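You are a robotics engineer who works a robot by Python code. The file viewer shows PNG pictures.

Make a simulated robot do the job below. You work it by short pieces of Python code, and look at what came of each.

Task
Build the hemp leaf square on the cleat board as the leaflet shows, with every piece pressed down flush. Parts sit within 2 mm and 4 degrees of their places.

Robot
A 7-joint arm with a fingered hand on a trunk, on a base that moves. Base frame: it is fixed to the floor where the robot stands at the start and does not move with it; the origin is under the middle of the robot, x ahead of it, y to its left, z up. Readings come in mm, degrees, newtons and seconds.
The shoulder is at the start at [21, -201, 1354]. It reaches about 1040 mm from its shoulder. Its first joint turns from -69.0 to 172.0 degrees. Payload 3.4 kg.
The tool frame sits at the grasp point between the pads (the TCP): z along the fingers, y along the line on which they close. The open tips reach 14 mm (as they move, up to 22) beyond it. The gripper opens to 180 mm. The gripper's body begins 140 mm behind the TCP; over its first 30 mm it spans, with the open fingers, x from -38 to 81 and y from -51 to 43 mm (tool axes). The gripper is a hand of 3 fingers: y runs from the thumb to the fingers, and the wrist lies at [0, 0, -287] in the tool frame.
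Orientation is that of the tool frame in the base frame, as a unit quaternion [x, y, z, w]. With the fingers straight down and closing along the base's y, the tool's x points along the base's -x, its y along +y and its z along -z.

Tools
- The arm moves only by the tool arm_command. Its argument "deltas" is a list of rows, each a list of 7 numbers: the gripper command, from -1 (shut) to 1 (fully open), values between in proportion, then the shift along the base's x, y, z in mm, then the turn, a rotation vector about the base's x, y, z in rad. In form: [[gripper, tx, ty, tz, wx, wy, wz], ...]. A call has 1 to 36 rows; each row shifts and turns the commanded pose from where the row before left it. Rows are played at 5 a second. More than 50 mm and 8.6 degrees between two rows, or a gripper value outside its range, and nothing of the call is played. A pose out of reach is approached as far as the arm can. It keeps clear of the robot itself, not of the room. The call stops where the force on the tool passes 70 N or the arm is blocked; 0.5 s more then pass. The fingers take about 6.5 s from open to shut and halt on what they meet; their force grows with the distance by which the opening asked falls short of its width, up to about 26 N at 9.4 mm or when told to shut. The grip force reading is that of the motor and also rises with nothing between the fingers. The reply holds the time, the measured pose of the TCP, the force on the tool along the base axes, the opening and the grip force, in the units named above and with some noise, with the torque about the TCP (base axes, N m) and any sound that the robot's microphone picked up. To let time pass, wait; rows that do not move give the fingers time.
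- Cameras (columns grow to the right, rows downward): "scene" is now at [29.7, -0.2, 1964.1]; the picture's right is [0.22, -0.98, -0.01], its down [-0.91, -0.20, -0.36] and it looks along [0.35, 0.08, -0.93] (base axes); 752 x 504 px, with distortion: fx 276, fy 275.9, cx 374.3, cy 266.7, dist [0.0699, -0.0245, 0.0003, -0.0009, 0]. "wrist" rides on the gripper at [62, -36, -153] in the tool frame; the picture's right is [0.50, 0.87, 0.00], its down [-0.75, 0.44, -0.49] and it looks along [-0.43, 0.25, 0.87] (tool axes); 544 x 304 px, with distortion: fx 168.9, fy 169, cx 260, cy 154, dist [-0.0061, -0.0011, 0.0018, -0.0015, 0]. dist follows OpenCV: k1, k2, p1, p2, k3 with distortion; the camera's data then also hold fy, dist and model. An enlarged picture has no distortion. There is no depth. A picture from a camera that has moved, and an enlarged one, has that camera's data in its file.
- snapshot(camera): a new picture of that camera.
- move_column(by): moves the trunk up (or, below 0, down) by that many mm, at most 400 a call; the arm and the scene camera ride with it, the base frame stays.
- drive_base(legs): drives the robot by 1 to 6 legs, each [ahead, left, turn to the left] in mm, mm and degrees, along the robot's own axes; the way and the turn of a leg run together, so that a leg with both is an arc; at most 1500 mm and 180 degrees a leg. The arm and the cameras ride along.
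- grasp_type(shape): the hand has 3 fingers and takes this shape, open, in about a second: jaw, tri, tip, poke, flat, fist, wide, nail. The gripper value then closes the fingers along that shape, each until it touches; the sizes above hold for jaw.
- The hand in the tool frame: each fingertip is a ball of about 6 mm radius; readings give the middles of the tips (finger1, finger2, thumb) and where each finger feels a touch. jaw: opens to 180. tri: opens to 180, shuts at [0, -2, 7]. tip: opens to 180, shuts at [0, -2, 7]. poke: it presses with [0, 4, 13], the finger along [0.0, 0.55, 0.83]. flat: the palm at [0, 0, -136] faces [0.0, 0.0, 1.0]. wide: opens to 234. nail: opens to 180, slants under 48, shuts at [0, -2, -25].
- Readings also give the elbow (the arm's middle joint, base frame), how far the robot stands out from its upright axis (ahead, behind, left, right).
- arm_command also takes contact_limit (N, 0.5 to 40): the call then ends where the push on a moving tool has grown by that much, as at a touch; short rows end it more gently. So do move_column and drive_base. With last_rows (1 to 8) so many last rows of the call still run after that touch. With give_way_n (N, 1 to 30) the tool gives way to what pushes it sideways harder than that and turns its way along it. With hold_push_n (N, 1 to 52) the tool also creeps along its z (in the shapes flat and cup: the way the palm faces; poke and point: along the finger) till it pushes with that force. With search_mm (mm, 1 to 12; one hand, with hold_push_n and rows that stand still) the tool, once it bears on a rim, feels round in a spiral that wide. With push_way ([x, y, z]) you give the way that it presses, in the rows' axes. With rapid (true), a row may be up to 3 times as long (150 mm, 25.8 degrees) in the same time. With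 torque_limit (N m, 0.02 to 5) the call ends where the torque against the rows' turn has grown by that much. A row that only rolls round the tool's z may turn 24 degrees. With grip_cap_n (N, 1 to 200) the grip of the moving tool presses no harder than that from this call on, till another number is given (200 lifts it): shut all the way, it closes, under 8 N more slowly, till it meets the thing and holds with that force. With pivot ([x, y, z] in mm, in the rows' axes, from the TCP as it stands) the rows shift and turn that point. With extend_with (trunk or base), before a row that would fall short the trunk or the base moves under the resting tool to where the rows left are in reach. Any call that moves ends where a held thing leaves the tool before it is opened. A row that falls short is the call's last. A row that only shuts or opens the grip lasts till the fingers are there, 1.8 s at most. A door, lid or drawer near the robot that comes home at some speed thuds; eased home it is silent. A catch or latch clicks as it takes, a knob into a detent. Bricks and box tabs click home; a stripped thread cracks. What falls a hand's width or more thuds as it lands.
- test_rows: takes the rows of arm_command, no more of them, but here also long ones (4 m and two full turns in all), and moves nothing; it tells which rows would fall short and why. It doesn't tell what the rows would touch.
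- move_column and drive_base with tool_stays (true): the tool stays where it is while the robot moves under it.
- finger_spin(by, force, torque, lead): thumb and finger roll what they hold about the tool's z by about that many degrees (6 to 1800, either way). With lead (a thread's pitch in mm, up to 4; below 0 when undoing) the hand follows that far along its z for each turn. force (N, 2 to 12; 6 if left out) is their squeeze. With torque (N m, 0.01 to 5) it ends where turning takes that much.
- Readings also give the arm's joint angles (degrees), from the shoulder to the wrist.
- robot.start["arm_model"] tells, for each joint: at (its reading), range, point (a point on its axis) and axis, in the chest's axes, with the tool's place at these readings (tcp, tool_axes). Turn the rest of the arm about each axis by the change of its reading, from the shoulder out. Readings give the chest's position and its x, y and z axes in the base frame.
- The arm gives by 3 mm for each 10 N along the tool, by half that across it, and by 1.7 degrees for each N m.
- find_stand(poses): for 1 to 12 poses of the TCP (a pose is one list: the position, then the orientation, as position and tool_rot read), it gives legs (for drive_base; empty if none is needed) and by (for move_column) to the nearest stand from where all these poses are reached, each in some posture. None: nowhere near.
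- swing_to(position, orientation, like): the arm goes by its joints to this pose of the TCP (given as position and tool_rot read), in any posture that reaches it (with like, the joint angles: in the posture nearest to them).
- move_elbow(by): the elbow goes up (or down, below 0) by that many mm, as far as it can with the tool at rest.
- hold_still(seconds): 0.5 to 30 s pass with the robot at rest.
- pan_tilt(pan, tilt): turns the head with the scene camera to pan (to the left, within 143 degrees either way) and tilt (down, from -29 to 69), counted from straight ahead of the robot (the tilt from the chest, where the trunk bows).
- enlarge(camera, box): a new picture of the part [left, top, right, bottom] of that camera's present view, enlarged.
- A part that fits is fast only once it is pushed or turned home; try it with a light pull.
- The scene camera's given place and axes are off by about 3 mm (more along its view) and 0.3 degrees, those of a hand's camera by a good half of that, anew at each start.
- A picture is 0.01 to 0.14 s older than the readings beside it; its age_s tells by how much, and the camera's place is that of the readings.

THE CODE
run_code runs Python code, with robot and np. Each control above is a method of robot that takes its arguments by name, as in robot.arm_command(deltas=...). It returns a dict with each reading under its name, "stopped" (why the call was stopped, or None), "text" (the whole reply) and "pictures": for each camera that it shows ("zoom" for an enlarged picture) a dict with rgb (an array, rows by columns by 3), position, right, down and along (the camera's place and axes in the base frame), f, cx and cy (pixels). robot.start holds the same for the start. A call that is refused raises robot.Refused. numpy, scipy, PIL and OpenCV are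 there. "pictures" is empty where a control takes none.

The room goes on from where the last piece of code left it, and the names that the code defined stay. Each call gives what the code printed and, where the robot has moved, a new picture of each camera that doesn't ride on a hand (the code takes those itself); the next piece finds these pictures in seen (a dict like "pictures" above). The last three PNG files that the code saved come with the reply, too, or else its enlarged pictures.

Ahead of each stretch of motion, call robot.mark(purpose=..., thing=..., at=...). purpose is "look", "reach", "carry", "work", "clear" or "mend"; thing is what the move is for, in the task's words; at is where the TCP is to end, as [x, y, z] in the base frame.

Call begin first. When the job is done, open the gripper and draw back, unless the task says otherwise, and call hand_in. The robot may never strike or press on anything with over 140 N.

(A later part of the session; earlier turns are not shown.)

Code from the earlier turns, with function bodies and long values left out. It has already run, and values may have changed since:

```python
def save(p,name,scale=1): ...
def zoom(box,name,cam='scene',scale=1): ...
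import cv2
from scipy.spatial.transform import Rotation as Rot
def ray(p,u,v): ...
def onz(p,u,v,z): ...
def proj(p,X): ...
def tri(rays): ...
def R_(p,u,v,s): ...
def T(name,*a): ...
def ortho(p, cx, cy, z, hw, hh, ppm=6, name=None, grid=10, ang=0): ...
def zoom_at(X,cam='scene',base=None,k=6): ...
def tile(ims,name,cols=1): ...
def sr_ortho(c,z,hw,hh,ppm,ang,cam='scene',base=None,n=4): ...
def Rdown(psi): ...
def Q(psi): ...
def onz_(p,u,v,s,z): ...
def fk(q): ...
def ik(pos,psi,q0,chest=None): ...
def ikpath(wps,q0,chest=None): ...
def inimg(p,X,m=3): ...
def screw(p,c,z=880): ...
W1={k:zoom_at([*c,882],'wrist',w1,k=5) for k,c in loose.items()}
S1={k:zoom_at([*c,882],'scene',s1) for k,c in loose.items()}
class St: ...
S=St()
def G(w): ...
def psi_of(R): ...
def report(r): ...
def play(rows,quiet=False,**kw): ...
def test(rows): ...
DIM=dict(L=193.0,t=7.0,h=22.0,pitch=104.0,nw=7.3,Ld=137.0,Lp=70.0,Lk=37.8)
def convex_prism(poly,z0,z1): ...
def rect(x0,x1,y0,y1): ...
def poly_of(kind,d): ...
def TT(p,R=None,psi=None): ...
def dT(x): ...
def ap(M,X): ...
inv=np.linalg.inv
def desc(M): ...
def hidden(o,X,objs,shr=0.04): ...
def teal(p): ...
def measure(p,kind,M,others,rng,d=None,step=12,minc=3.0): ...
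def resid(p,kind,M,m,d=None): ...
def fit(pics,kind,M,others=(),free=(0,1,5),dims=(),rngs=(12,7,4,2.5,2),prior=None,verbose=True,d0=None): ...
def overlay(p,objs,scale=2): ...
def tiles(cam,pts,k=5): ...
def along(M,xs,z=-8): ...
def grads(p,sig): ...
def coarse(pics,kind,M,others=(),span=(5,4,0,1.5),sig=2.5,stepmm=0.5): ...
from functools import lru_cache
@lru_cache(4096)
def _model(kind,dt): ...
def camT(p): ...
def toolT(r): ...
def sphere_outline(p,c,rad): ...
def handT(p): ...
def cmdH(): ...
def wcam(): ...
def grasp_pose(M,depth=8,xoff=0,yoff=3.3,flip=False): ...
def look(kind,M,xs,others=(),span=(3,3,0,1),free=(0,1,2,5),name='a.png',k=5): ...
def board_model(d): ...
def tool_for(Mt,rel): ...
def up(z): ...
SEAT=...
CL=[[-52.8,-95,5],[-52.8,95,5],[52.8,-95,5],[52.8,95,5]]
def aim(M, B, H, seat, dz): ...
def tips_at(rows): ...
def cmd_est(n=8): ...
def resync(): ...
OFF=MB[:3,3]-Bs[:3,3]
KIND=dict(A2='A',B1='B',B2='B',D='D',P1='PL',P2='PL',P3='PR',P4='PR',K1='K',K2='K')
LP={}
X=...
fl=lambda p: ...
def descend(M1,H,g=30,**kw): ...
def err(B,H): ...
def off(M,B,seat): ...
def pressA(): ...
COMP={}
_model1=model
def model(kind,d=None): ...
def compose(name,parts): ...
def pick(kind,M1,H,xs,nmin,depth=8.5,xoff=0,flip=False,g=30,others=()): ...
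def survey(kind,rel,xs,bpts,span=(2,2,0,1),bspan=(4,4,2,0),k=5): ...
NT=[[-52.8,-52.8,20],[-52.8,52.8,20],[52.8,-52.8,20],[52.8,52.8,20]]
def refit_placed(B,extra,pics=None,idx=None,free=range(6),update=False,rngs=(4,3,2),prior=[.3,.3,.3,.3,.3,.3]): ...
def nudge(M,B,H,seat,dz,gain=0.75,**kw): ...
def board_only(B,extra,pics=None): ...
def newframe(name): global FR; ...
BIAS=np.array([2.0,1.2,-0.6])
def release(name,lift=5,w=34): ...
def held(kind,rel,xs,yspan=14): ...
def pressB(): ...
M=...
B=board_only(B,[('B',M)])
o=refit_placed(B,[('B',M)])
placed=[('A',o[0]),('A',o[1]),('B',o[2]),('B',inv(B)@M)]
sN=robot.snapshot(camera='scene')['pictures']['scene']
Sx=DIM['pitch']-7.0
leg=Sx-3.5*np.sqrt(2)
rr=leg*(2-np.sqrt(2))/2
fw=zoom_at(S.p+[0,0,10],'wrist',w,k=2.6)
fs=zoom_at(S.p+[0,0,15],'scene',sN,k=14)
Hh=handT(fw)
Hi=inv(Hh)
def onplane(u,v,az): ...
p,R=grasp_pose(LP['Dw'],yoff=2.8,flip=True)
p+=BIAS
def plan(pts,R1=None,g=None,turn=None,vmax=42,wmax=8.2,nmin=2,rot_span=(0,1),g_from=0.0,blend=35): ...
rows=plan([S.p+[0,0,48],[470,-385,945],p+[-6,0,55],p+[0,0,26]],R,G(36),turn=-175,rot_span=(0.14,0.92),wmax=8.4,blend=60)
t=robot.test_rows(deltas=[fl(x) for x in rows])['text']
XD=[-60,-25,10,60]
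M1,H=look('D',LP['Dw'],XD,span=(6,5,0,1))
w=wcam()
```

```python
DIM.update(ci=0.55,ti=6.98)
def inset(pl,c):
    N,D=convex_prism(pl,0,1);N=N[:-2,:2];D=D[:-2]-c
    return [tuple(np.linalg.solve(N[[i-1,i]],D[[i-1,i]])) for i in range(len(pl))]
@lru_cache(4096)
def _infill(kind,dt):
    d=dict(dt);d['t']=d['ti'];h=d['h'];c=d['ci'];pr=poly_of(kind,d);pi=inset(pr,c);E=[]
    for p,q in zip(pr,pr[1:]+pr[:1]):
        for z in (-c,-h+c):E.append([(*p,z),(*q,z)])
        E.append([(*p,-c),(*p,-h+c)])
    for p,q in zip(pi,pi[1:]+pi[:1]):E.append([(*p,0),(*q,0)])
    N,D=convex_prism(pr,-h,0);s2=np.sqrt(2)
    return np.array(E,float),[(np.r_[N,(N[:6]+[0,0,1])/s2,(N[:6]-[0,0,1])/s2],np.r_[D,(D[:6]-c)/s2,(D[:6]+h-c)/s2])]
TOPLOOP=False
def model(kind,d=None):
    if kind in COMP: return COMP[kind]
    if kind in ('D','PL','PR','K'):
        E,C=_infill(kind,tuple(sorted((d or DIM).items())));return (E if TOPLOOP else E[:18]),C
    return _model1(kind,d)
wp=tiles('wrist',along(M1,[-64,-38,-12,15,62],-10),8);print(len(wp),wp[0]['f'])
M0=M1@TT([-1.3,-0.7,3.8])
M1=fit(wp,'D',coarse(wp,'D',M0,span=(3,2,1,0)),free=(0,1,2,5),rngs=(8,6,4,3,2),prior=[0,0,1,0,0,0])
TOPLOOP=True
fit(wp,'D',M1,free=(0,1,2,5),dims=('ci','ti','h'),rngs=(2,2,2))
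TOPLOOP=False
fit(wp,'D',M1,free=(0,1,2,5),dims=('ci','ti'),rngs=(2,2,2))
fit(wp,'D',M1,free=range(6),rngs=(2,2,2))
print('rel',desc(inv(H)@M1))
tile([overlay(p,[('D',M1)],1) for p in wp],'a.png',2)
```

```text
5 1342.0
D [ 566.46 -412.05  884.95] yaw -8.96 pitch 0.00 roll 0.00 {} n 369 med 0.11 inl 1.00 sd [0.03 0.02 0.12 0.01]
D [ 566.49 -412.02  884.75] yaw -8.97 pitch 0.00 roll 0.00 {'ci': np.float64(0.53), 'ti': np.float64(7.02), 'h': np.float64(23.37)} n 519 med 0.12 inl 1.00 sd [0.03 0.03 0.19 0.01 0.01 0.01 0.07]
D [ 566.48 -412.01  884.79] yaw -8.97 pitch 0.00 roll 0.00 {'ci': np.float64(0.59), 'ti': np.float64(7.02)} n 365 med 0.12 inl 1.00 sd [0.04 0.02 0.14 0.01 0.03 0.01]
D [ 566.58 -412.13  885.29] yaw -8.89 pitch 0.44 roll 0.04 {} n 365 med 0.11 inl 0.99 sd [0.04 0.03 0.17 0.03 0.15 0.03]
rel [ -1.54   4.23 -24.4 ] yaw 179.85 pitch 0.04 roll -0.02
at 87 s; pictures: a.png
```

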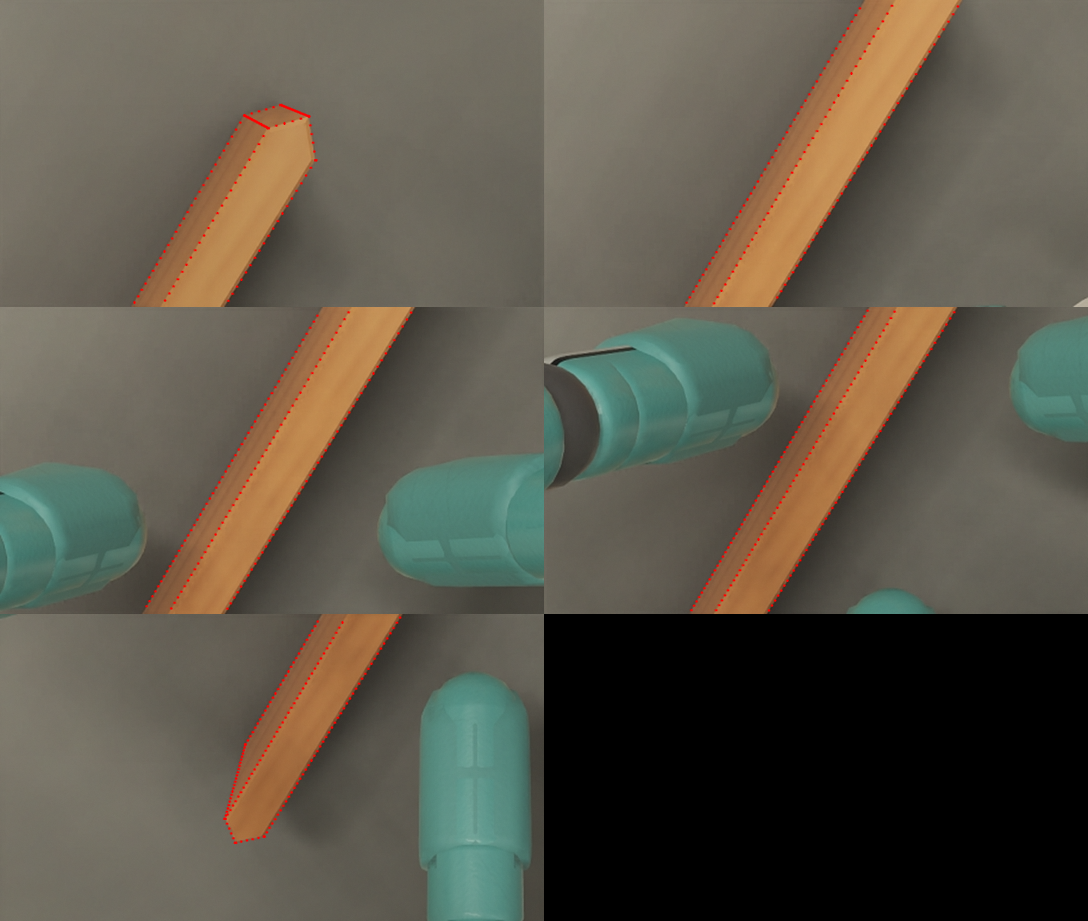

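```python
DIM.update(ci=0.58,ti=7.02)
R180=TT([0,0,0],psi=180)
def show(wp,objs,name): tile([overlay(p,objs,1 if len(wp)>2 else 2) for p in wp[:8]],name,2 if len(wp)>2 else 1)
def look(kind,M,xs,others=(),span=(3,3,1,1),name='a.png',k=8):
    wp=tiles('wrist',along(M,xs,-10),k)
    Mc=coarse(wp,kind,M,others,span=span,sig=3.5)
    M1=fit(wp,kind,Mc,others,free=(0,1,2,5),rngs=(8,6,4,3,2),prior=[0,0,.7,0,0,0]);H=handT(wp[0]);print('rel',desc(inv(H)@M1),'hand z %.1f'%H[2,3])
    show(wp,[(kind,M1)],name);look.wp=wp
    return M1,H
def held(kind,rel,xs,yspan=14,k=8):
    H2=handT(wcam());M1=H2@rel
    wp=tiles('wrist',along(M1,xs),5)
    M1=coarse(wp,kind,M1,span=(3,5,0,yspan),stepmm=0.7)
    wp=tiles('wrist',along(M1,xs,-10),k)
    M1=coarse(wp,kind,M1,span=(3,1.5,2,1),sig=3.5)
    M1=fit(wp,kind,M1,free=range(6),rngs=(10,8,6,4,3,2),prior=[.1,.1,.5,.3,.3,.1])
    show(wp,[(kind,M1)],'b.png')
    rel=inv(H2)@M1;print('held',desc(rel));held.wp=wp;return rel
def pick(kind,M1,H,xs,nmin,depth=8.5,xoff=0,flip=False,g=30,others=(),yoff=2.8):
    descend(M1,H,g=g,depth=depth,yoff=yoff,xoff=xoff,flip=flip)
    M1,H=look(kind,M1,xs,others,name='b.png')
    rel=inv(H)@M1; n=sum(len(m) for p,m in fit.ms)
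    if not(abs(rel[1,3]-yoff)<1.6 and abs(rel[0,3]-(xoff if flip else -xoff))<3 and n>nmin): raise RuntimeError('piece not centred, n=%d'%n)
    play([[-1,0,0,0,0,0,0]])
    return held(kind,up(1.8)@rel,xs)
M1=M1@R180;XD=[64,38,12,-15,-62]
REL=pick('D',M1,H,XD,250)
```

```text
D [ 566.64 -411.7   884.16] yaw 170.87 pitch 0.00 roll 0.00 {} n 372 med 0.10 inl 1.00 sd [0.02 0.01 0.06 0.01]
rel [-0.26  3.15  0.94] yaw -0.17 pitch -0.02 roll -0.00 hand z 883.2
t 89.9 stopped None | pos [567.8, -408.5, 883.0] cmd [ 567.4 -407.7  884.5] psi 171.2 dR [ 0.   -0.    0.27]
   F [0.2, 0.3, -0.1] T [-0.01, -0.03, 0.01] w 7.6 gf 26.2 tips [[2.5, 3.6, 5.5], [-4.8, 4.0, 6.0], [0.3, -9.4, 5.6]]
   {'mean force': [0.05, -0.1, 0.1], 'touch': [None, None, [0.3, -6.8, 5.7]], 'joint angles': [75.3, 59.3, -98.4, 40.9, -79.0, 70.2, 79.2], "joints allow a turn about the tool's z of": [90.0, -250.0]}
D [ 566.76 -411.84  885.68] yaw 170.34 pitch 0.54 roll -0.34 {} n 321 med 0.10 inl 1.00 sd [0.03 0.02 0.1  0.02 0.08 0.02]
held [-0.47  3.23  2.56] yaw -0.70 pitch 0.52 roll -0.35
at 90 s; pictures: scene, b.png
```

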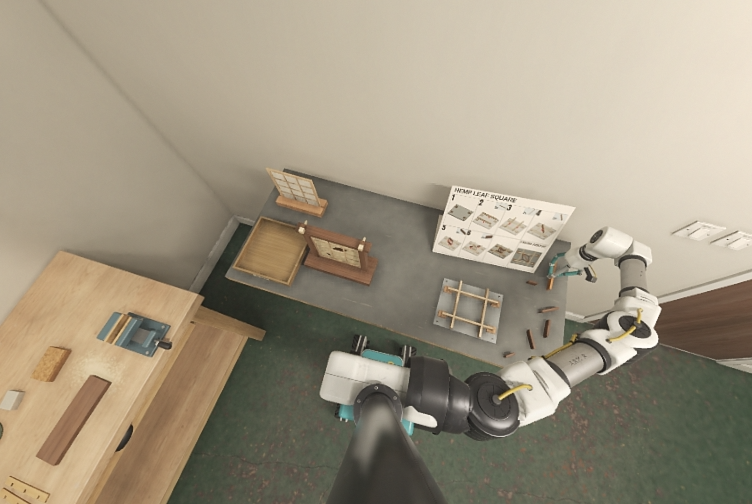

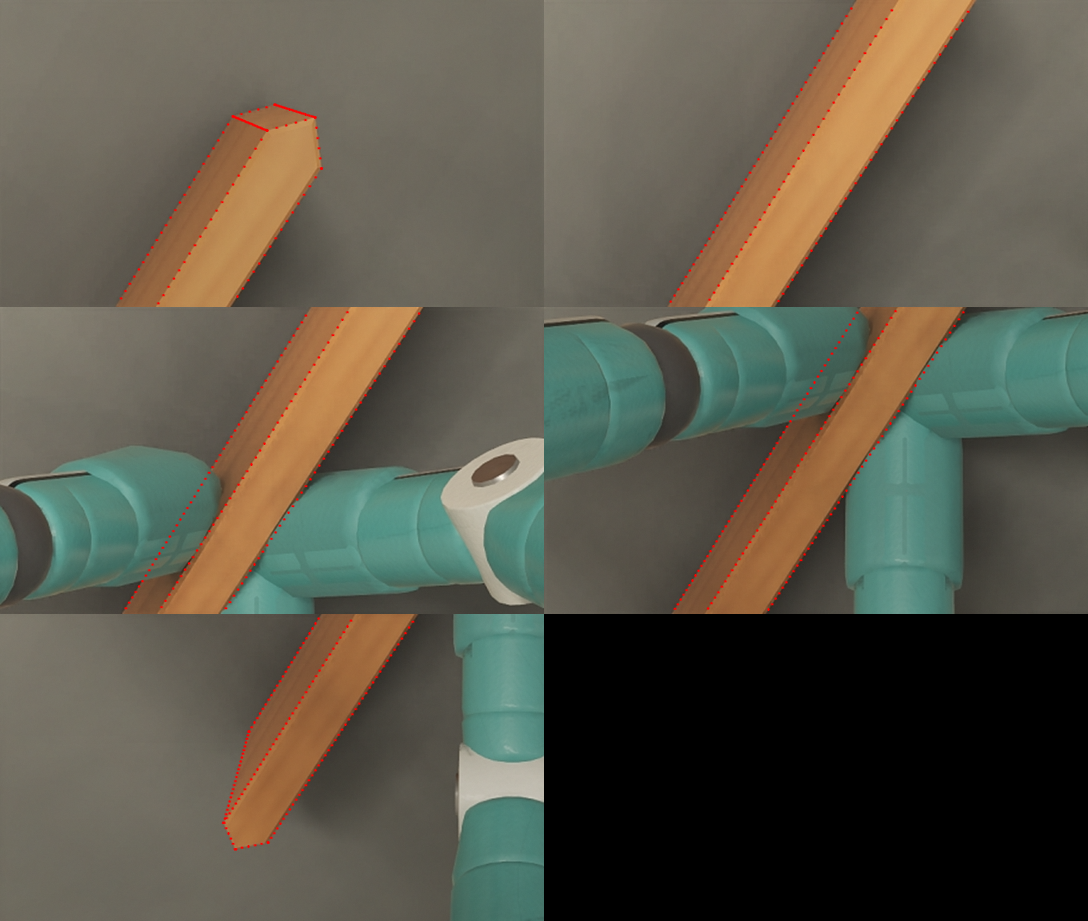

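```python
MB=TT([349.0,-100.7,873.0],psi=-5.27);BIAS=np.array([1.5,1.2,-0.6]);ZT=24.1
def face(m,side,w=3.51):
    n=m[:2,1]*side;n=n/np.linalg.norm(n);return n,n@m[:2,3]+w    # n.x=d, n points out of the piece
def inner(m,pt=(0,0)):
    return face(m,np.sign((np.array(pt)-m[:2,3])@m[:2,1]))
def cross(f,g): return np.linalg.solve([f[0],g[0]],[f[1],g[1]])
def ang(v): return np.degrees(np.arctan2(v[1],v[0]))
def seatD():
    fl_=cross(inner(placed[1][1]),inner(placed[3][1]));nr=cross(inner(placed[0][1]),inner(placed[2][1]));print('gap',np.linalg.norm(fl_-nr).round(2))
    return TT([*(fl_+nr)/2,ZT],psi=ang(nr-fl_))
placed=[(k,TT([m[0,3],m[1,3],ZT],psi=psi_of(m))) for k,m in placed]
SEAT['D']=seatD()
p,R=tool_for(MB@up(27.5)@SEAT['D'],REL);p+=BIAS
rows=plan([S.p+[0,0,58],[450,-395,943],[p[0]+3,p[1]-8,941],p],R,rot_span=(0.4,0.88),blend=60)
robot.mark(purpose='carry',thing='diagonal',at=fl(p-[0,0,27.5]))
r=play(rows)
nfr=[10]
def scene_fit(extra,bspan=(4,4,2,0),upd=True,pts=None):
    wp=tiles('wrist',[ap(MB,b) for b in (pts or NT+[[0,0,20],[0,53,20],[0,-53,20],[53,0,20],[-53,0,20]]+CL)],5)
    nfr[0]+=1;nm='F%d'%nfr[0];compose(nm,[('board',np.eye(4))]+placed[:4])
    rest=lambda B:[(k,B@m) for k,m in placed[4:]]
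    B=coarse(wp,nm,MB,list(extra)+rest(MB),span=bspan,stepmm=0.7)
    B=fit(wp,nm,B,list(extra)+rest(B),free=range(6),rngs=(6,5),verbose=False)
    B=fit(wp,'board',B,list(extra)+[(k,B@m) for k,m in placed],free=range(6),rngs=(5,4,3,2))
    refit_placed(B,extra,wp,free=(0,1,3,5),update=upd,rngs=(6,4,3,2),prior=[.5,.3,.3,1,.3,.3])
    scene_fit.wp=wp;return B
def survey2(kind,rel,xs,yspan=3):
    rel=held(kind,rel,xs,yspan);H=handT(held.wp[0]);M=H@rel
    B=scene_fit([(kind,M)]);err(B,H)
    nm='G%d'%nfr[0];compose(nm,placed);show(held.wp,[(kind,M),(nm,B)],'b.png');show(scene_fit.wp,[(kind,M),(nm,B),('board',B)],'a.png')
    return M,B,H
def ends(M,B,seat,L):
    D=inv(seat)@inv(B)@M;print('off',off(M,B,seat).round(2),'\n bottom front',(ap(D,[L/2,0,-23.5])-[L/2,0,0]).round(2),'back',(ap(D,[-L/2,0,-23.5])+[L/2,0,0]).round(2))
M,B,H=survey2('D',REL,XD);SEAT['D']=seatD();ends(M,B,SEAT['D'],DIM['Ld'])
```

```text
gap 139.85
t 94.7 stopped None | pos [349.5, -96.8, 920.8] cmd [348.2 -97.5 921.4] psi -139.5 dR [ 0.02  0.09 -0.08]
   F [-0.7, 0.3, 0.3] T [0.03, -0.01, -0.01] w 8.4 gf 25.3 tips [[2.5, 3.6, 5.5], [-4.8, 4.0, 6.0], [0.2, -9.5, 4.5]]
   {'touch': [None, None, [0.3, -5.5, 5.9]], 'joint angles': [78.6, 74.1, -100.2, 120.7, -104.6, 74.3, 98.6], "joints allow a turn about the tool's z of": [70.0, -270.0]}
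D [348.8  -99.35 925.07] yaw -140.78 pitch -0.03 roll 2.16 {} n 308 med 0.10 inl 1.00 sd [0.03 0.03 0.1  0.03 0.09 0.02]
held [-0.53  2.3   2.81] yaw -1.45 pitch 0.55 roll 1.96
board [348.49 -99.81 872.46] yaw -5.19 pitch 0.11 roll 0.01 {} n 566 med 0.18 inl 0.94 sd [0.01 0.01 0.02 0.01 0.02 0.01]
0 A [-52.58  -0.31  24.1 ] yaw -90.05 pitch 0.00 roll -0.01 n 260
1 A [53.01  0.21 24.1 ] yaw -90.03 pitch 0.00 roll 0.17 n 258
2 B [  0.17 -52.91  24.1 ] yaw 0.25 pitch 0.00 roll 0.04 n 392
3 B [ 0.26 52.85 24.1 ] yaw 0.31 pitch 0.00 roll 0.25 n 194
actual-cmd [-0.9  -1.37  1.37] [0.06 0.04 0.02]
gap 139.91
off [-0.33 -0.38 28.51  2.25  0.04 -0.76] 
 bottom front [-0.34 -0.38  4.98] back [-0.33  1.47  5.07]
at 95 s; pictures: scene, b.png, a.png
```

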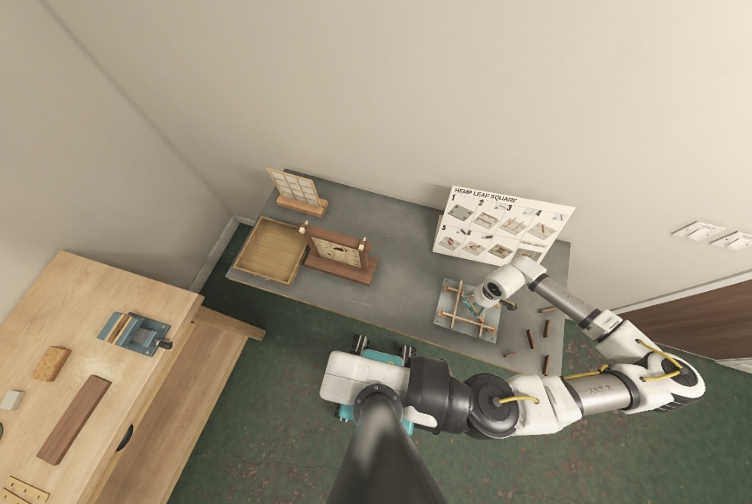

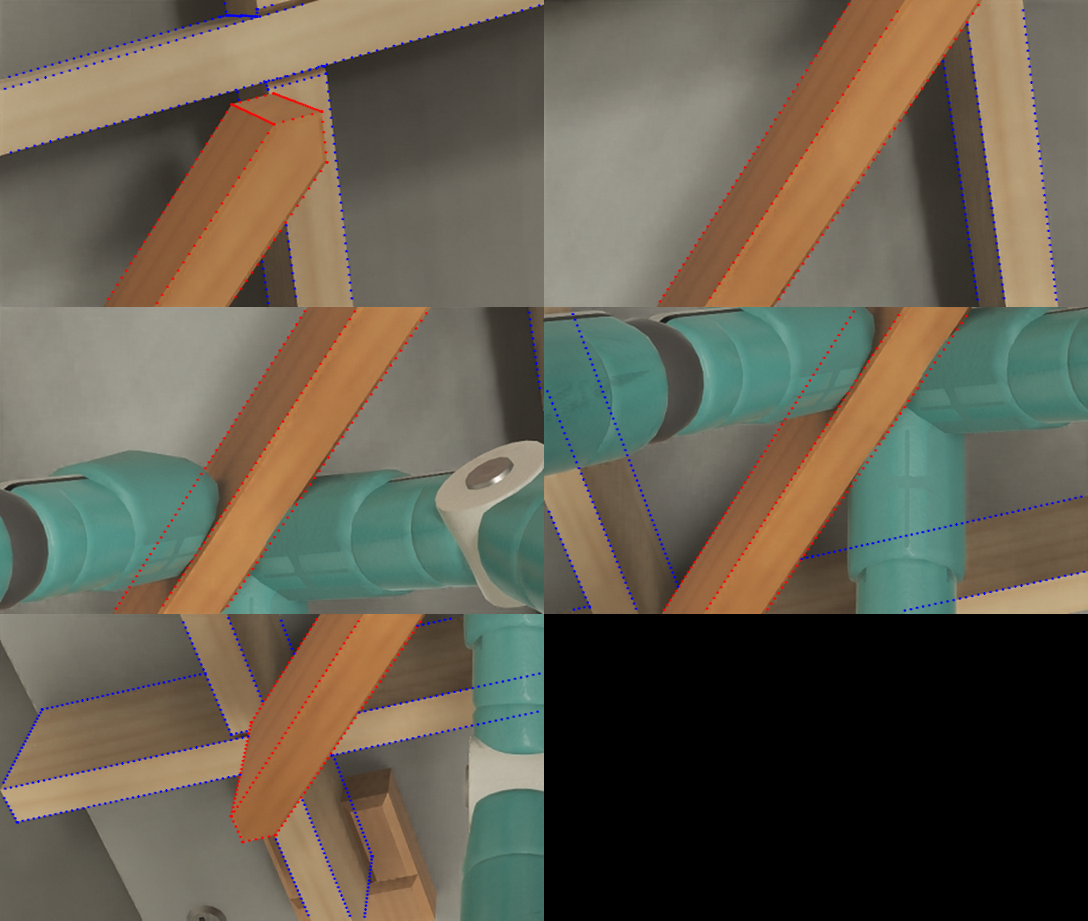

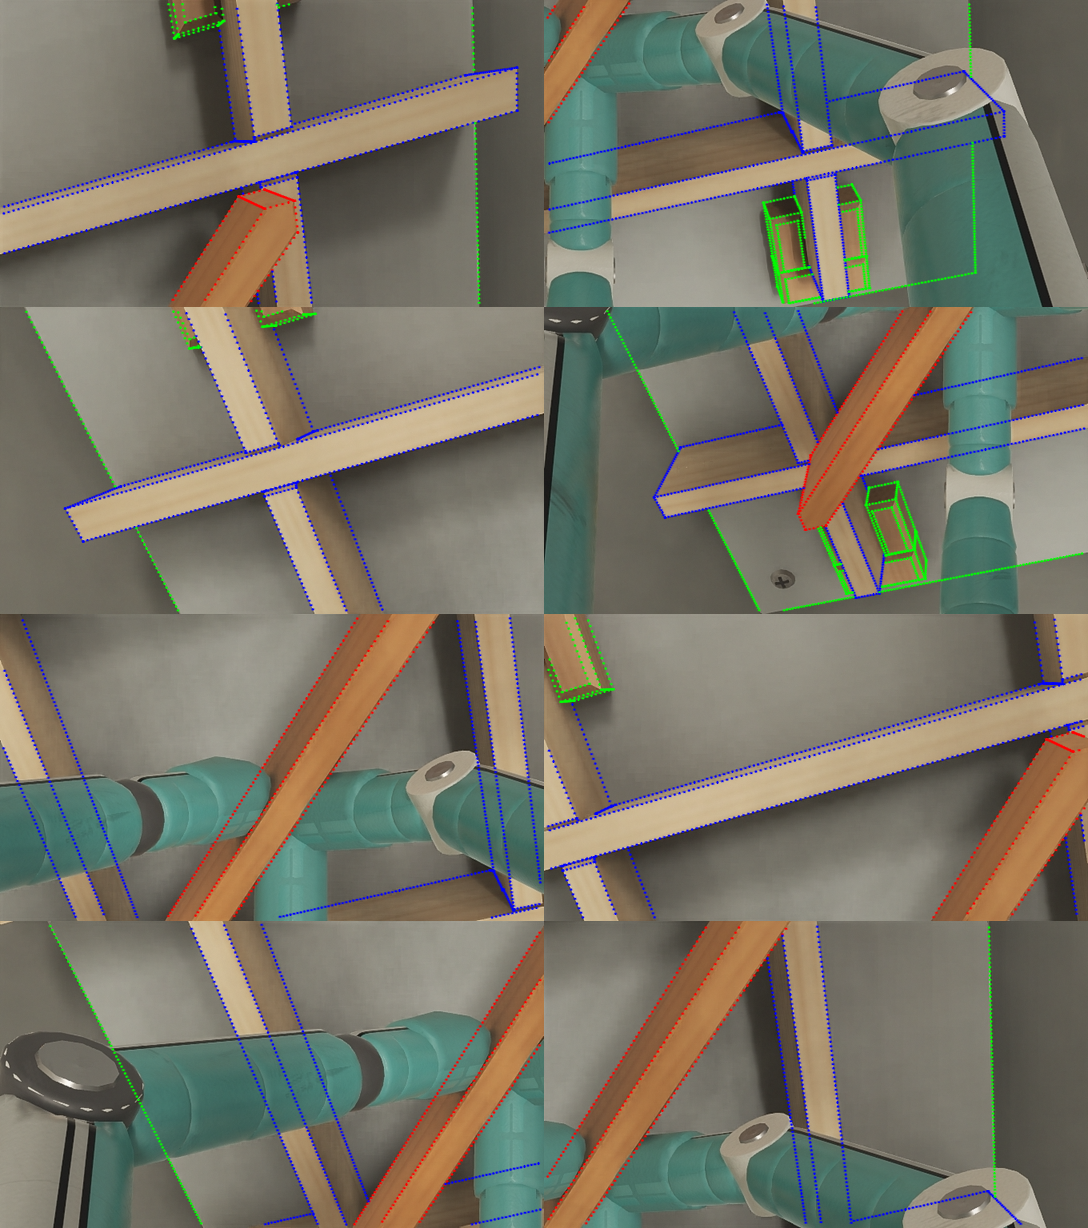

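```python
REL=inv(H)@M
r=play([nudge(M,B,H,SEAT['D'],24.2,0.9)],quiet=True)
M,B,H=survey2('D',REL,XD);SEAT['D']=seatD();ends(M,B,SEAT['D'],DIM['Ld']);REL=inv(H)@M
def tiperr(M,B,seat,L):
    D=inv(seat)@inv(B)@M;a=ap(D,[L/2,0,-23.5])-[L/2,0,0];b=ap(D,[-L/2,0,-23.5])+[L/2,0,0];return a,b
a,b=tiperr(M,B,SEAT['D'],DIM['Ld'])
if max(a[0]+abs(a[1]),-b[0]+abs(b[1]))<1.1:
    robot.mark(purpose='work',thing='press diagonal flush',at=fl(S.p-[0,0,24]))
    r=play([nudge(M,B,H,SEAT['D'],22.5,0.6),[-1,0,0,-2.5,0,0,0]]+[[-1,0,0,-4,0,0,0]]*4,contact_limit=6)
    if r['stopped']: resync()
    M,B,H=survey2('D',REL,XD);ends(M,B,SEAT['D'],DIM['Ld'])
```

```text
D [ 349.88 -101.4   921.24] yaw -140.32 pitch 0.23 roll 0.49 {} n 310 med 0.10 inl 1.00 sd [0.03 0.03 0.09 0.03 0.09 0.02]
held [-0.52  2.29  2.81] yaw -1.47 pitch 0.57 roll 1.98
board [ 349.58 -101.12  873.31] yaw -5.34 pitch -0.01 roll -0.10 {} n 551 med 0.18 inl 0.93 sd [0.01 0.01 0.01 0.01 0.02 0.01]
0 A [-52.58  -0.32  24.1 ] yaw -90.05 pitch -0.00 roll -0.04 n 264
1 A [53.01  0.22 24.1 ] yaw -90.03 pitch 0.00 roll 0.16 n 249
2 B [  0.14 -52.92  24.1 ] yaw 0.26 pitch -0.00 roll 0.04 n 395
3 B [ 0.28 52.84 24.1 ] yaw 0.31 pitch 0.00 roll 0.27 n 208
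actual-cmd [-0.77 -1.76  0.98] [ 0.11 -0.27 -0.03]
gap 139.91
off [ 0.14  0.32 23.82  0.41  0.29 -0.14] 
 bottom front [ 0.02  0.31 -0.02] back [0.02 0.66 0.67]
t 97.3 stopped None | pos [348.0, -97.9, 896.7] cmd [348.  -97.7 897.4] psi -138.5 dR [-0.05 -0.08  0.12]
   F [0.6, -0.4, 0.7] T [0.02, -0.01, 0.01] w 8.5 gf 26.0 tips [[2.5, 3.6, 5.5], [-4.8, 4.0, 6.0], [0.2, -9.5, 4.5]]
   {'touch': [None, None, [-0.1, -6.7, 6.0]], 'joint angles': [78.4, 73.1, -103.9, 117.5, -103.6, 70.2, 95.5], "joints allow a turn about the tool's z of": [80.0, -260.0]}
D [ 349.17 -100.06  902.02] yaw -140.20 pitch 0.10 roll 0.18 {} n 306 med 0.09 inl 0.99 sd [0.03 0.03 0.12 0.03 0.12 0.03]
held [-0.49  2.33  2.91] yaw -1.61 pitch 0.71 roll 2.05
board [ 349.82 -100.5   873.6 ] yaw -5.40 pitch 0.00 roll -0.05 {} n 591 med 0.14 inl 0.91 sd [0.01 0.01 0.01 0.01 0.01 0.  ]
0 A [-52.95  -0.33  24.1 ] yaw -90.10 pitch 0.00 roll 0.14 n 320
1 A [52.86  0.46 24.1 ] yaw -90.07 pitch 0.00 roll 0.20 n 292
2 B [ -0.1  -52.82  24.1 ] yaw 0.40 pitch -0.00 roll 0.04 n 406
3 B [ 0.12 52.97 24.1 ] yaw 0.43 pitch -0.00 roll 0.23 n 325
actual-cmd [-1.69 -1.14  1.19] [ 0.1  -0.12  0.21]
off [ 0.38 -0.89  4.32  0.15  0.14  0.04] 
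 bottom front [  0.32  -0.78 -19.35] back [  0.32  -0.88 -19.02]
at 97 s; pictures: scene, b.png, a.png
```

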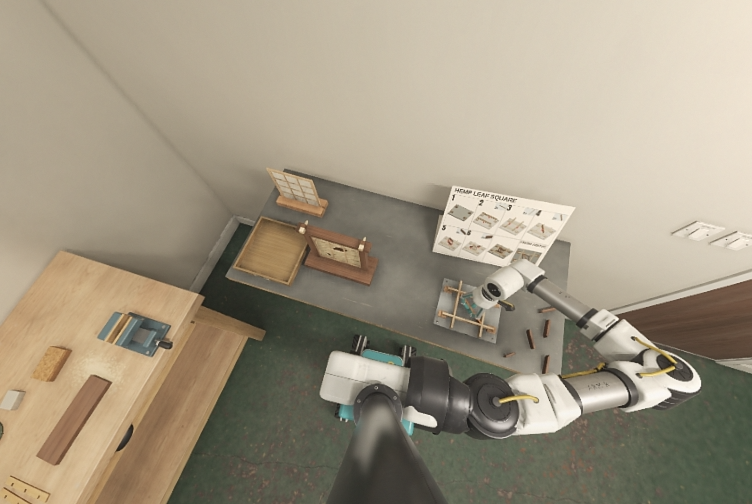

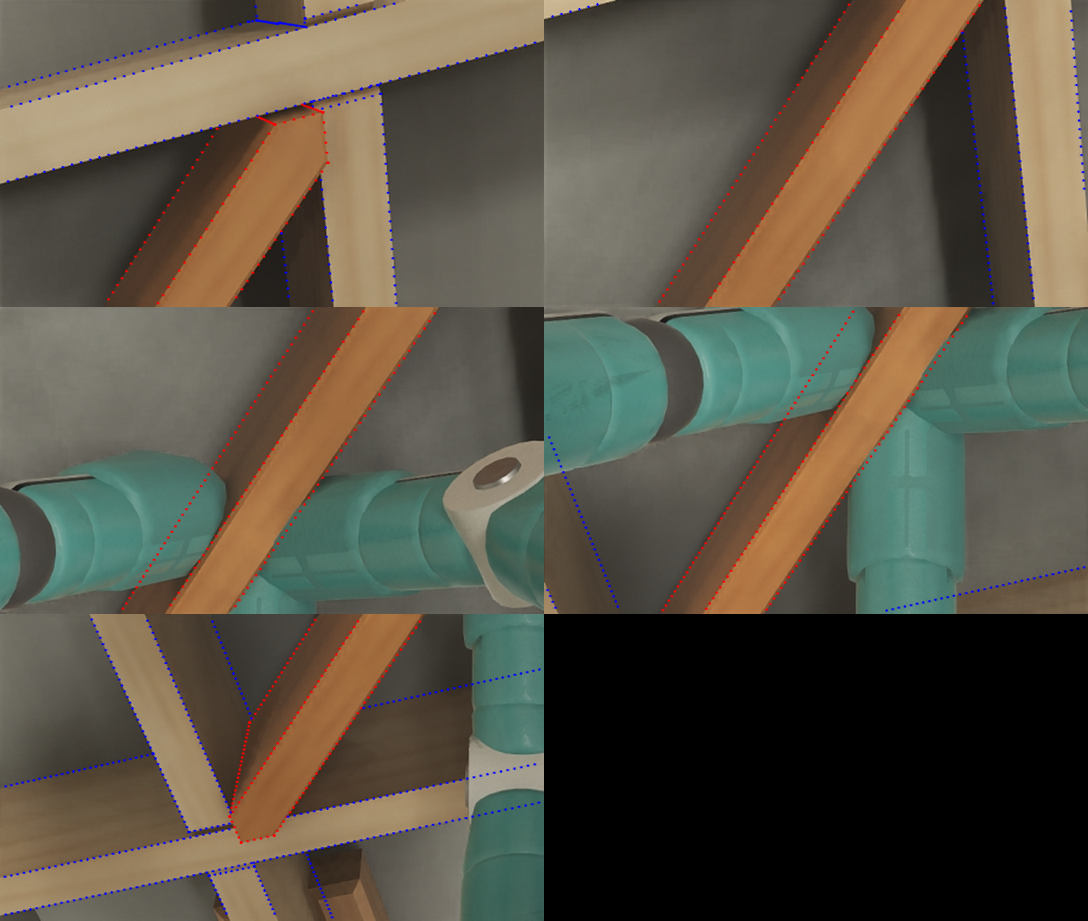

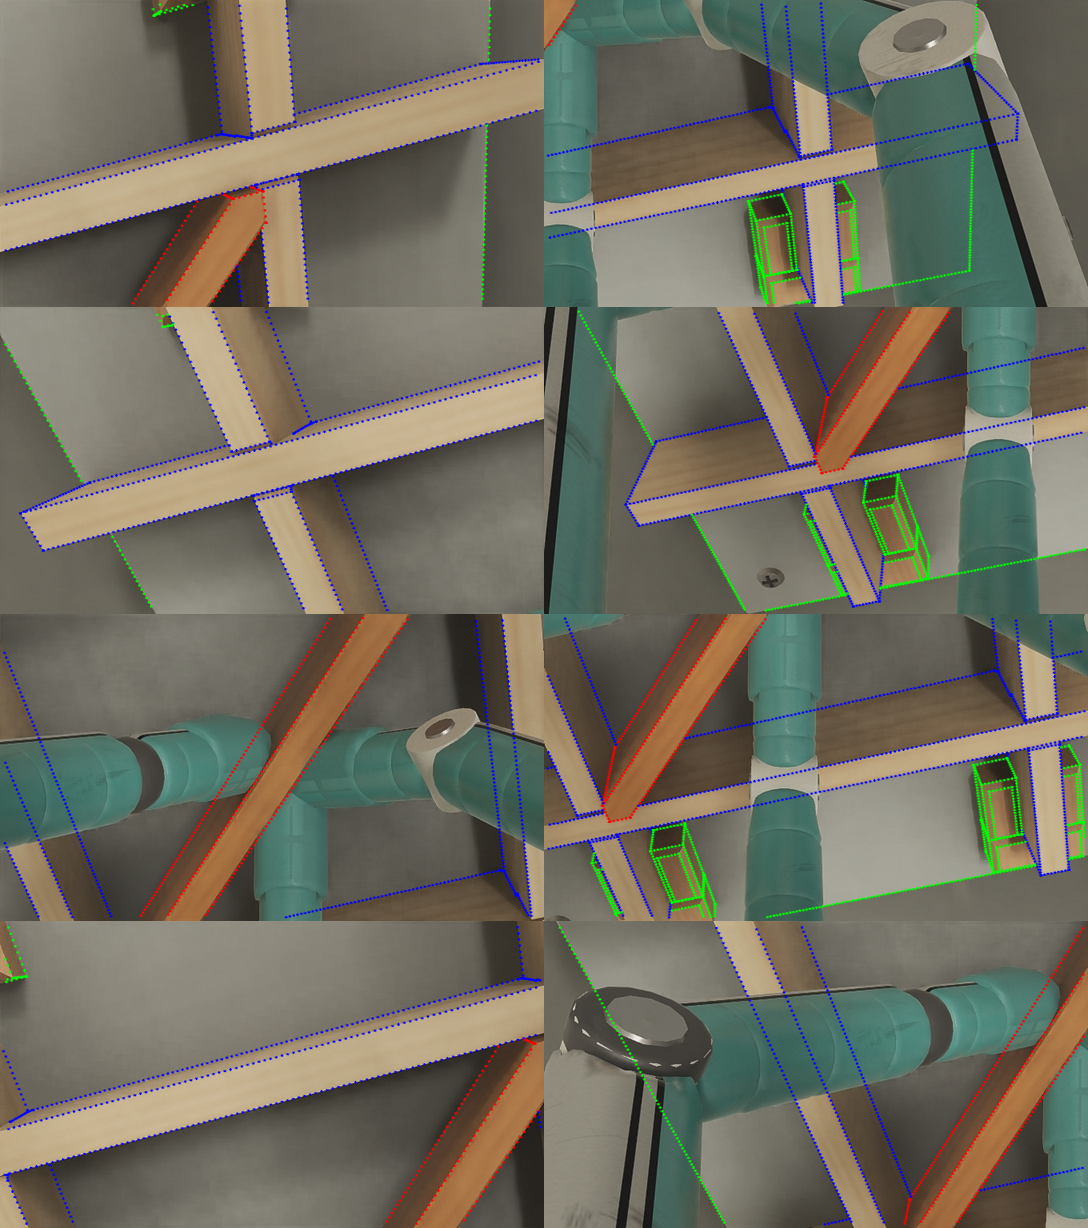

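```python
REL=inv(H)@M;SEAT['D']=seatD()
r=play([nudge(M,B,H,SEAT['D'],1.0,1.0)]+[[-1,0,0,-2.3,0,0,0]]*3,contact_limit=16)
if r['stopped']: resync()
M,B,H=survey2('D',up(0.8)@REL,XD);SEAT['D']=seatD();ends(M,B,SEAT['D'],DIM['Ld'])
```

```text
gap 140.31
t 98.4 stopped None | pos [350.3, -97.8, 892.7] cmd [348.6 -98.  887.2] psi -138.5 dR [ 0.01 -0.49  0.17]
   F [-1.5, -0.9, 10.2] T [0.0, -0.01, -0.03] w 8.9 gf 26.3 tips [[2.6, 4.4, 6.1], [-4.8, 4.0, 6.0], [0.2, -9.5, 4.5]]
   {'touch': [None, None, [-0.4, -5.4, 4.9]], 'joint angles': [77.8, 72.8, -103.9, 116.8, -104.0, 69.5, 95.2], "joints allow a turn about the tool's z of": [80.0, -260.0]}
D [ 349.41 -100.66  897.69] yaw -140.08 pitch 0.36 roll 0.28 {} n 293 med 0.09 inl 0.99 sd [0.03 0.03 0.13 0.03 0.13 0.03]
held [-0.33  2.09  4.03] yaw -1.57 pitch 0.82 roll 1.99
board [ 348.98 -100.82  873.08] yaw -5.36 pitch -0.09 roll -0.06 {} n 577 med 0.15 inl 0.91 sd [0.01 0.01 0.01 0.01 0.01 0.  ]
0 A [-52.86  -0.34  24.1 ] yaw -90.11 pitch 0.00 roll -0.08 n 319
1 A [52.89  0.47 24.1 ] yaw -90.07 pitch 0.00 roll 0.16 n 291
2 B [ -0.07 -52.82  24.1 ] yaw 0.41 pitch -0.00 roll 0.04 n 407
3 B [ 0.13 52.96 24.1 ] yaw 0.44 pitch -0.00 roll 0.18 n 344
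actual-cmd [-0.92 -1.15  6.45] [ 0.06 -0.45  0.3 ]
gap 140.27
off [-0.38  0.25  0.5   0.18  0.34  0.11] 
 bottom front [ -0.52   0.46 -23.4 ] back [ -0.52   0.19 -22.59]
at 98 s; pictures: scene, b.png, a.png
```

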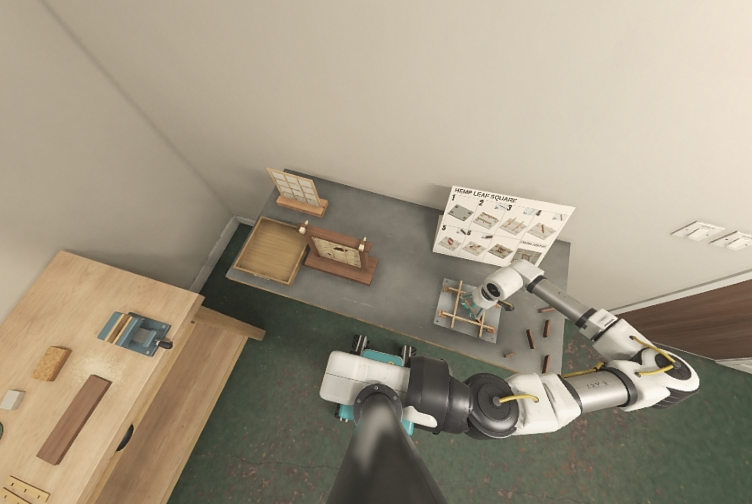

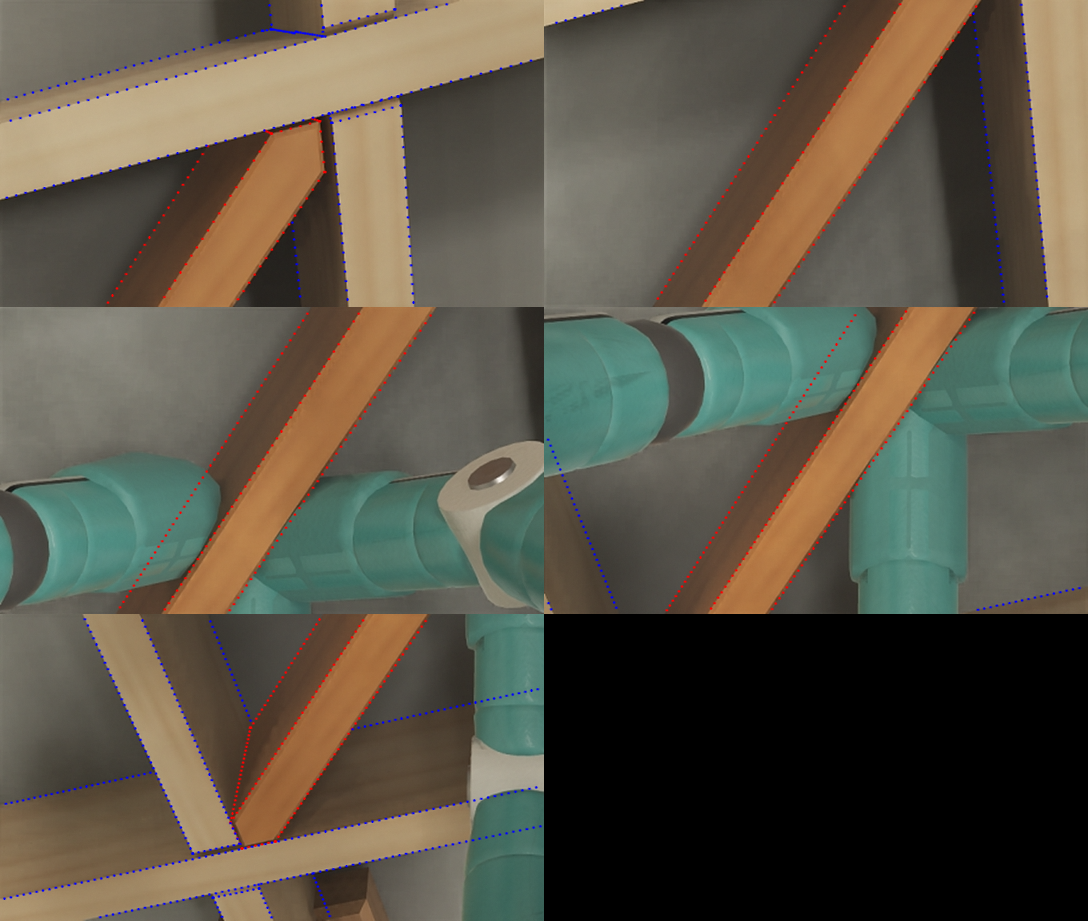

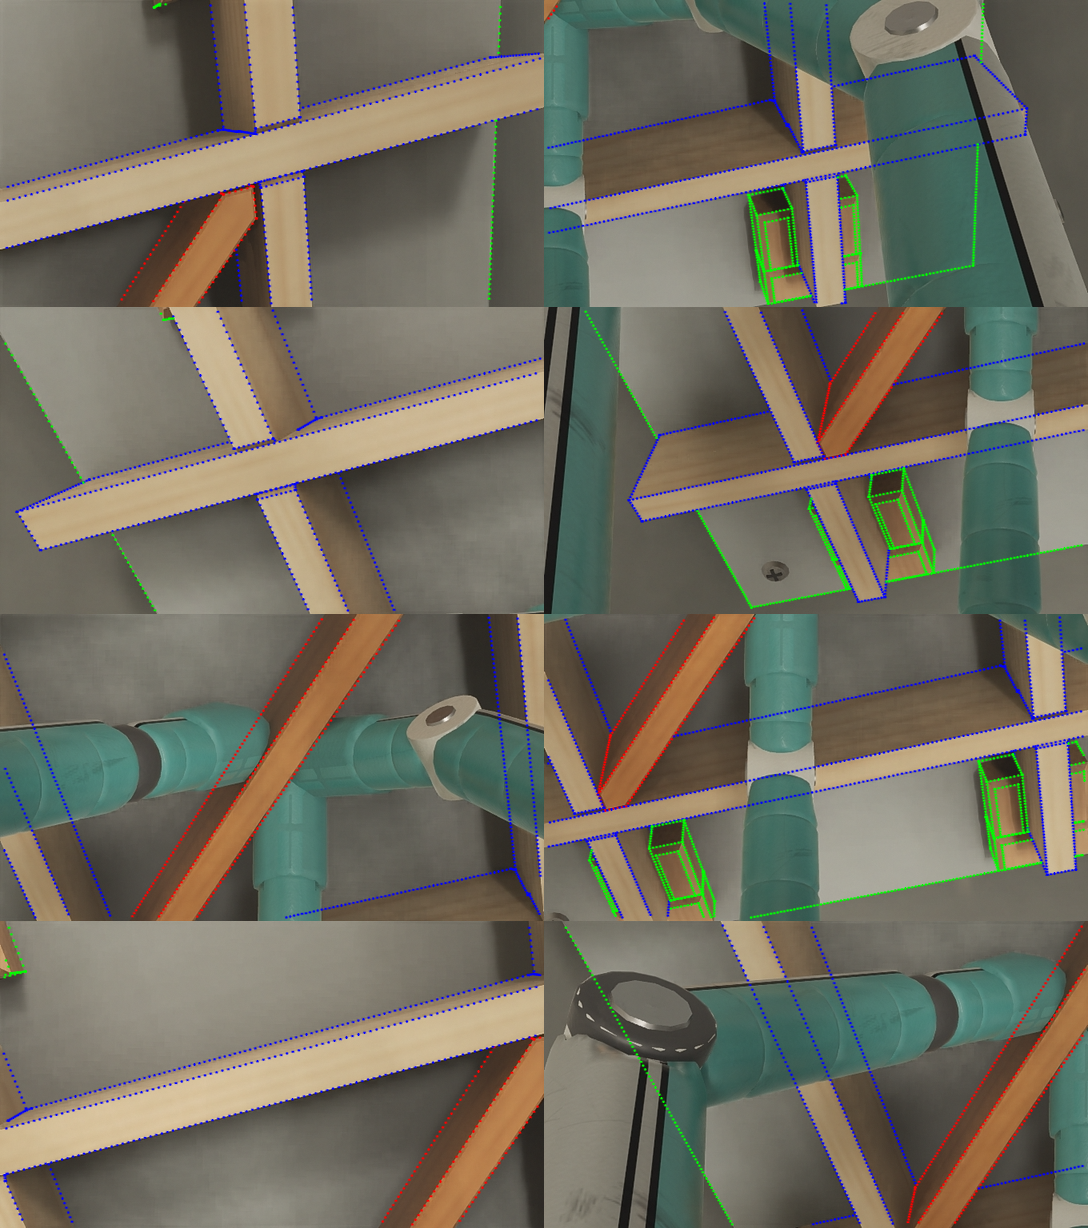

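```python
m=inv(B)@M;placed.append(('D',TT([m[0,3],m[1,3],ZT],psi=psi_of(m))))
DIM.update(Ld=139.05,Lp=71.2,Lk=38.45)
a_=Sx/2-rr
def ideal(I,hd,L): 
    return TT([I[0]+L/2*np.cos(np.radians(hd)),I[1]+L/2*np.sin(np.radians(hd)),ZT],psi=hd)
IFR=(a_,-a_);INL=(-a_,a_)
IDEAL=dict(P1=ideal(IFR,67.5,71.64),P4=ideal(IFR,202.5,71.64),P2=ideal(INL,247.5,71.64),P3=ideal(INL,22.5,71.64),KFR=ideal(IFR,-45,38.77),KNL=ideal(INL,135,38.77),D=TT([0,0,ZT],psi=225))
def finger_spheres(w=None,tips=None):
    out=[]
    for i,az in enumerate((-30,210,90)):
        e=np.array([np.cos(np.radians(az)),np.sin(np.radians(az)),0])
        if w is None: c=np.array([(3.7,-4.2,-6),(-3.7,-4.2,-6),(0,9.3,-5.7)][i]) if tips is None else np.array(tips[i])*[1,-1,-1]
        else: c=e*(w/2+6.5)+[0,0,-7.2]
        sl=np.radians(35 if w is None else 33);d=e*np.sin(sl)+[0,0,np.cos(sl)]
        for s in np.arange(0,32,2): out.append([*(c+d*s),min(6.4+s*0.15,7.6)])
    return np.array(out)
def dist_piece(X,kind,m):
    Y=ap(inv(m),X);pl=np.array(poly_of(kind,DIM) if kind not in('A','B') else rect(-97.5,97.5,-3.5,3.5))
    dd=np.full(len(Y),1e9)
    for a,b in zip(pl,np.roll(pl,-1,0)):
        t=np.clip((Y[:,:2]-a)@(b-a)/((b-a)@(b-a)),0,1);dd=np.minimum(dd,np.linalg.norm(Y[:,:2]-a-t[:,None]*(b-a),axis=1))
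    N,D=convex_prism(pl,0,1);dd[((Y[:,:2]@N[:-2,:2].T)<D[:-2]).all(1)]=0
    return np.hypot(dd,np.maximum(Y[:,2],0))
def clearance(Hb,objs,w=None,tips=None):
    s=finger_spheres(w,tips);X=ap(Hb,s[:,:3]);return np.min([(dist_piece(X,k,m)-s[:,3]).reshape(3,-1).min(1) for k,m in objs],0)
def min_dz(seat,rel,objs,w,margin=0.3,shift=0):
    for dz in np.arange(0,25,0.5):
        if clearance(up(dz)@seat@inv(rel)@TT([0,shift,0]),objs,w).min()>margin: return dz
for nm,flip,extra in [('P3',1,[]),('P2',0,[('PR',IDEAL['P3'])]),('P1',1,[]),('P4',0,[('PL',IDEAL['P1'])])]:
    for xo in (0,-12,-16,-19,-22):
        rel=TT([0,2.5,1.0],psi=180*flip)@TT([-xo,0,0])
        print(nm,xo,[min_dz(IDEAL[nm],rel,placed+extra,w) for w in (None,14,18,22)])
ob=placed+[('PL',IDEAL['P1']),('PR',IDEAL['P4'])]
for xo in (0,-2,-4,-6):
    rel=TT([0,2.5,1.0])@TT([-xo,0,0]);print('K',xo,[min_dz(IDEAL['KFR'],rel,ob,w) for w in (None,14,18,22)])
```

```text
P3 0 [np.float64(10.0), np.float64(15.0), np.float64(15.0), np.float64(15.0)]
P3 -12 [np.float64(4.0), np.float64(12.0), np.float64(14.0), np.float64(14.5)]
P3 -16 [np.float64(1.0), np.float64(10.0), np.float64(12.5), np.float64(14.0)]
P3 -19 [np.float64(0.0), np.float64(8.5), np.float64(11.0), np.float64(13.0)]
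P3 -22 [np.float64(0.0), np.float64(7.0), np.float64(9.5), np.float64(11.5)]
P2 0 [np.float64(10.0), np.float64(15.0), np.float64(15.0), np.float64(15.0)]
P2 -12 [np.float64(4.0), np.float64(12.5), np.float64(14.0), np.float64(15.0)]
P2 -16 [np.float64(1.5), np.float64(10.5), np.float64(12.5), np.float64(14.0)]
P2 -19 [np.float64(0.0), np.float64(9.0), np.float64(11.0), np.float64(13.0)]
P2 -22 [np.float64(0.0), np.float64(7.0), np.float64(9.5), np.float64(11.5)]
P1 0 [np.float64(10.5), np.float64(15.0), np.float64(15.0), np.float64(15.0)]
P1 -12 [np.float64(4.5), np.float64(12.5), np.float64(14.0), np.float64(15.0)]
P1 -16 [np.float64(1.5), np.float64(10.5), np.float64(12.5), np.float64(14.0)]
P1 -19 [np.float64(0.0), np.float64(9.0), np.float64(11.0), np.float64(13.0)]
P1 -22 [np.float64(0.0), np.float64(7.5), np.float64(9.5), np.float64(11.5)]
P4 0 [np.float64(10.5), np.float64(15.0), np.float64(15.0), np.float64(15.0)]
P4 -12 [np.float64(5.0), np.float64(13.0), np.float64(14.5), np.float64(15.0)]
P4 -16 [np.float64(2.0), np.float64(11.0), np.float64(13.0), np.float64(14.5)]
P4 -19 [np.float64(0.0), np.float64(9.5), np.float64(11.5), np.float64(13.5)]
P4 -22 [np.float64(4.0), np.float64(13.5), np.float64(14.0), np.float64(14.0)]
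K 0 [np.float64(10.5), np.float64(15.0), np.float64(15.0), np.float64(15.0)]
K -2 [np.float64(9.0), np.float64(15.0), np.float64(15.0), np.float64(15.0)]
K -4 [np.float64(7.5), np.float64(15.0), np.float64(15.0), np.float64(15.0)]
K -6 [np.float64(7.0), np.float64(15.0), np.float64(15.0), np.float64(15.0)]
at 98 s; pictures: none, as the robot has not moved
```

```python
release('diagonal',5,30)
def goto_piece(k,name,xoff,flip,turn=None,via=(),g=34,lift=45,g_from=0.0):
    p,R=grasp_pose(LP[k+'w'],depth=5,yoff=2.8,xoff=xoff,flip=flip);p+=np.array([2.0,0.0,-0.3])
    rows=plan([np.r_[S.p[:2],max(S.p[2]+15,892+lift)],*via,p+[0,0,48],p+[0,0,22]],R,G(g),turn=turn,rot_span=(0.24,0.92),g_from=g_from)
    t=robot.test_rows(deltas=[fl(x) for x in rows])['text'];assert t.startswith('every'),t
    robot.mark(purpose='reach',thing=name,at=fl(p))
    return play(rows)
r=goto_piece('P3','first leaf piece',-20,True)
XP=[-30,0,30]
M1,H=look('PR',LP['P3w'],XP,span=(5,5,0,2))
```

```text
t 102.9 stopped None | pos [264.5, -338.1, 909.0] cmd [ 266.5 -337.1  909.2] psi -164.1 dR [0.08 0.24 0.47]
   F [-1.0, -0.4, 0.8] T [0.01, -0.04, -0.01] w 34.6 gf 0.2 tips [[19.9, 11.5, 7.4], [-19.5, 12.5, 7.3], [0.1, -23.7, 6.1]]
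   {'joint angles': [78.3, 104.9, -104.9, 107.7, -95.8, 64.2, 78.0], "joints allow a turn about the tool's z of": [90.0, -250.0]}
PR [ 287.21 -331.9   875.36] yaw 15.28 pitch 0.00 roll 0.00 {} n 177 med 0.12 inl 0.87 sd [0.1  0.07 0.36 0.02]
rel [-23.57   0.51 -35.1 ] yaw 179.50 pitch -0.28 roll -0.11 hand z 910.6
at 103 s; pictures: scene, a.png
```

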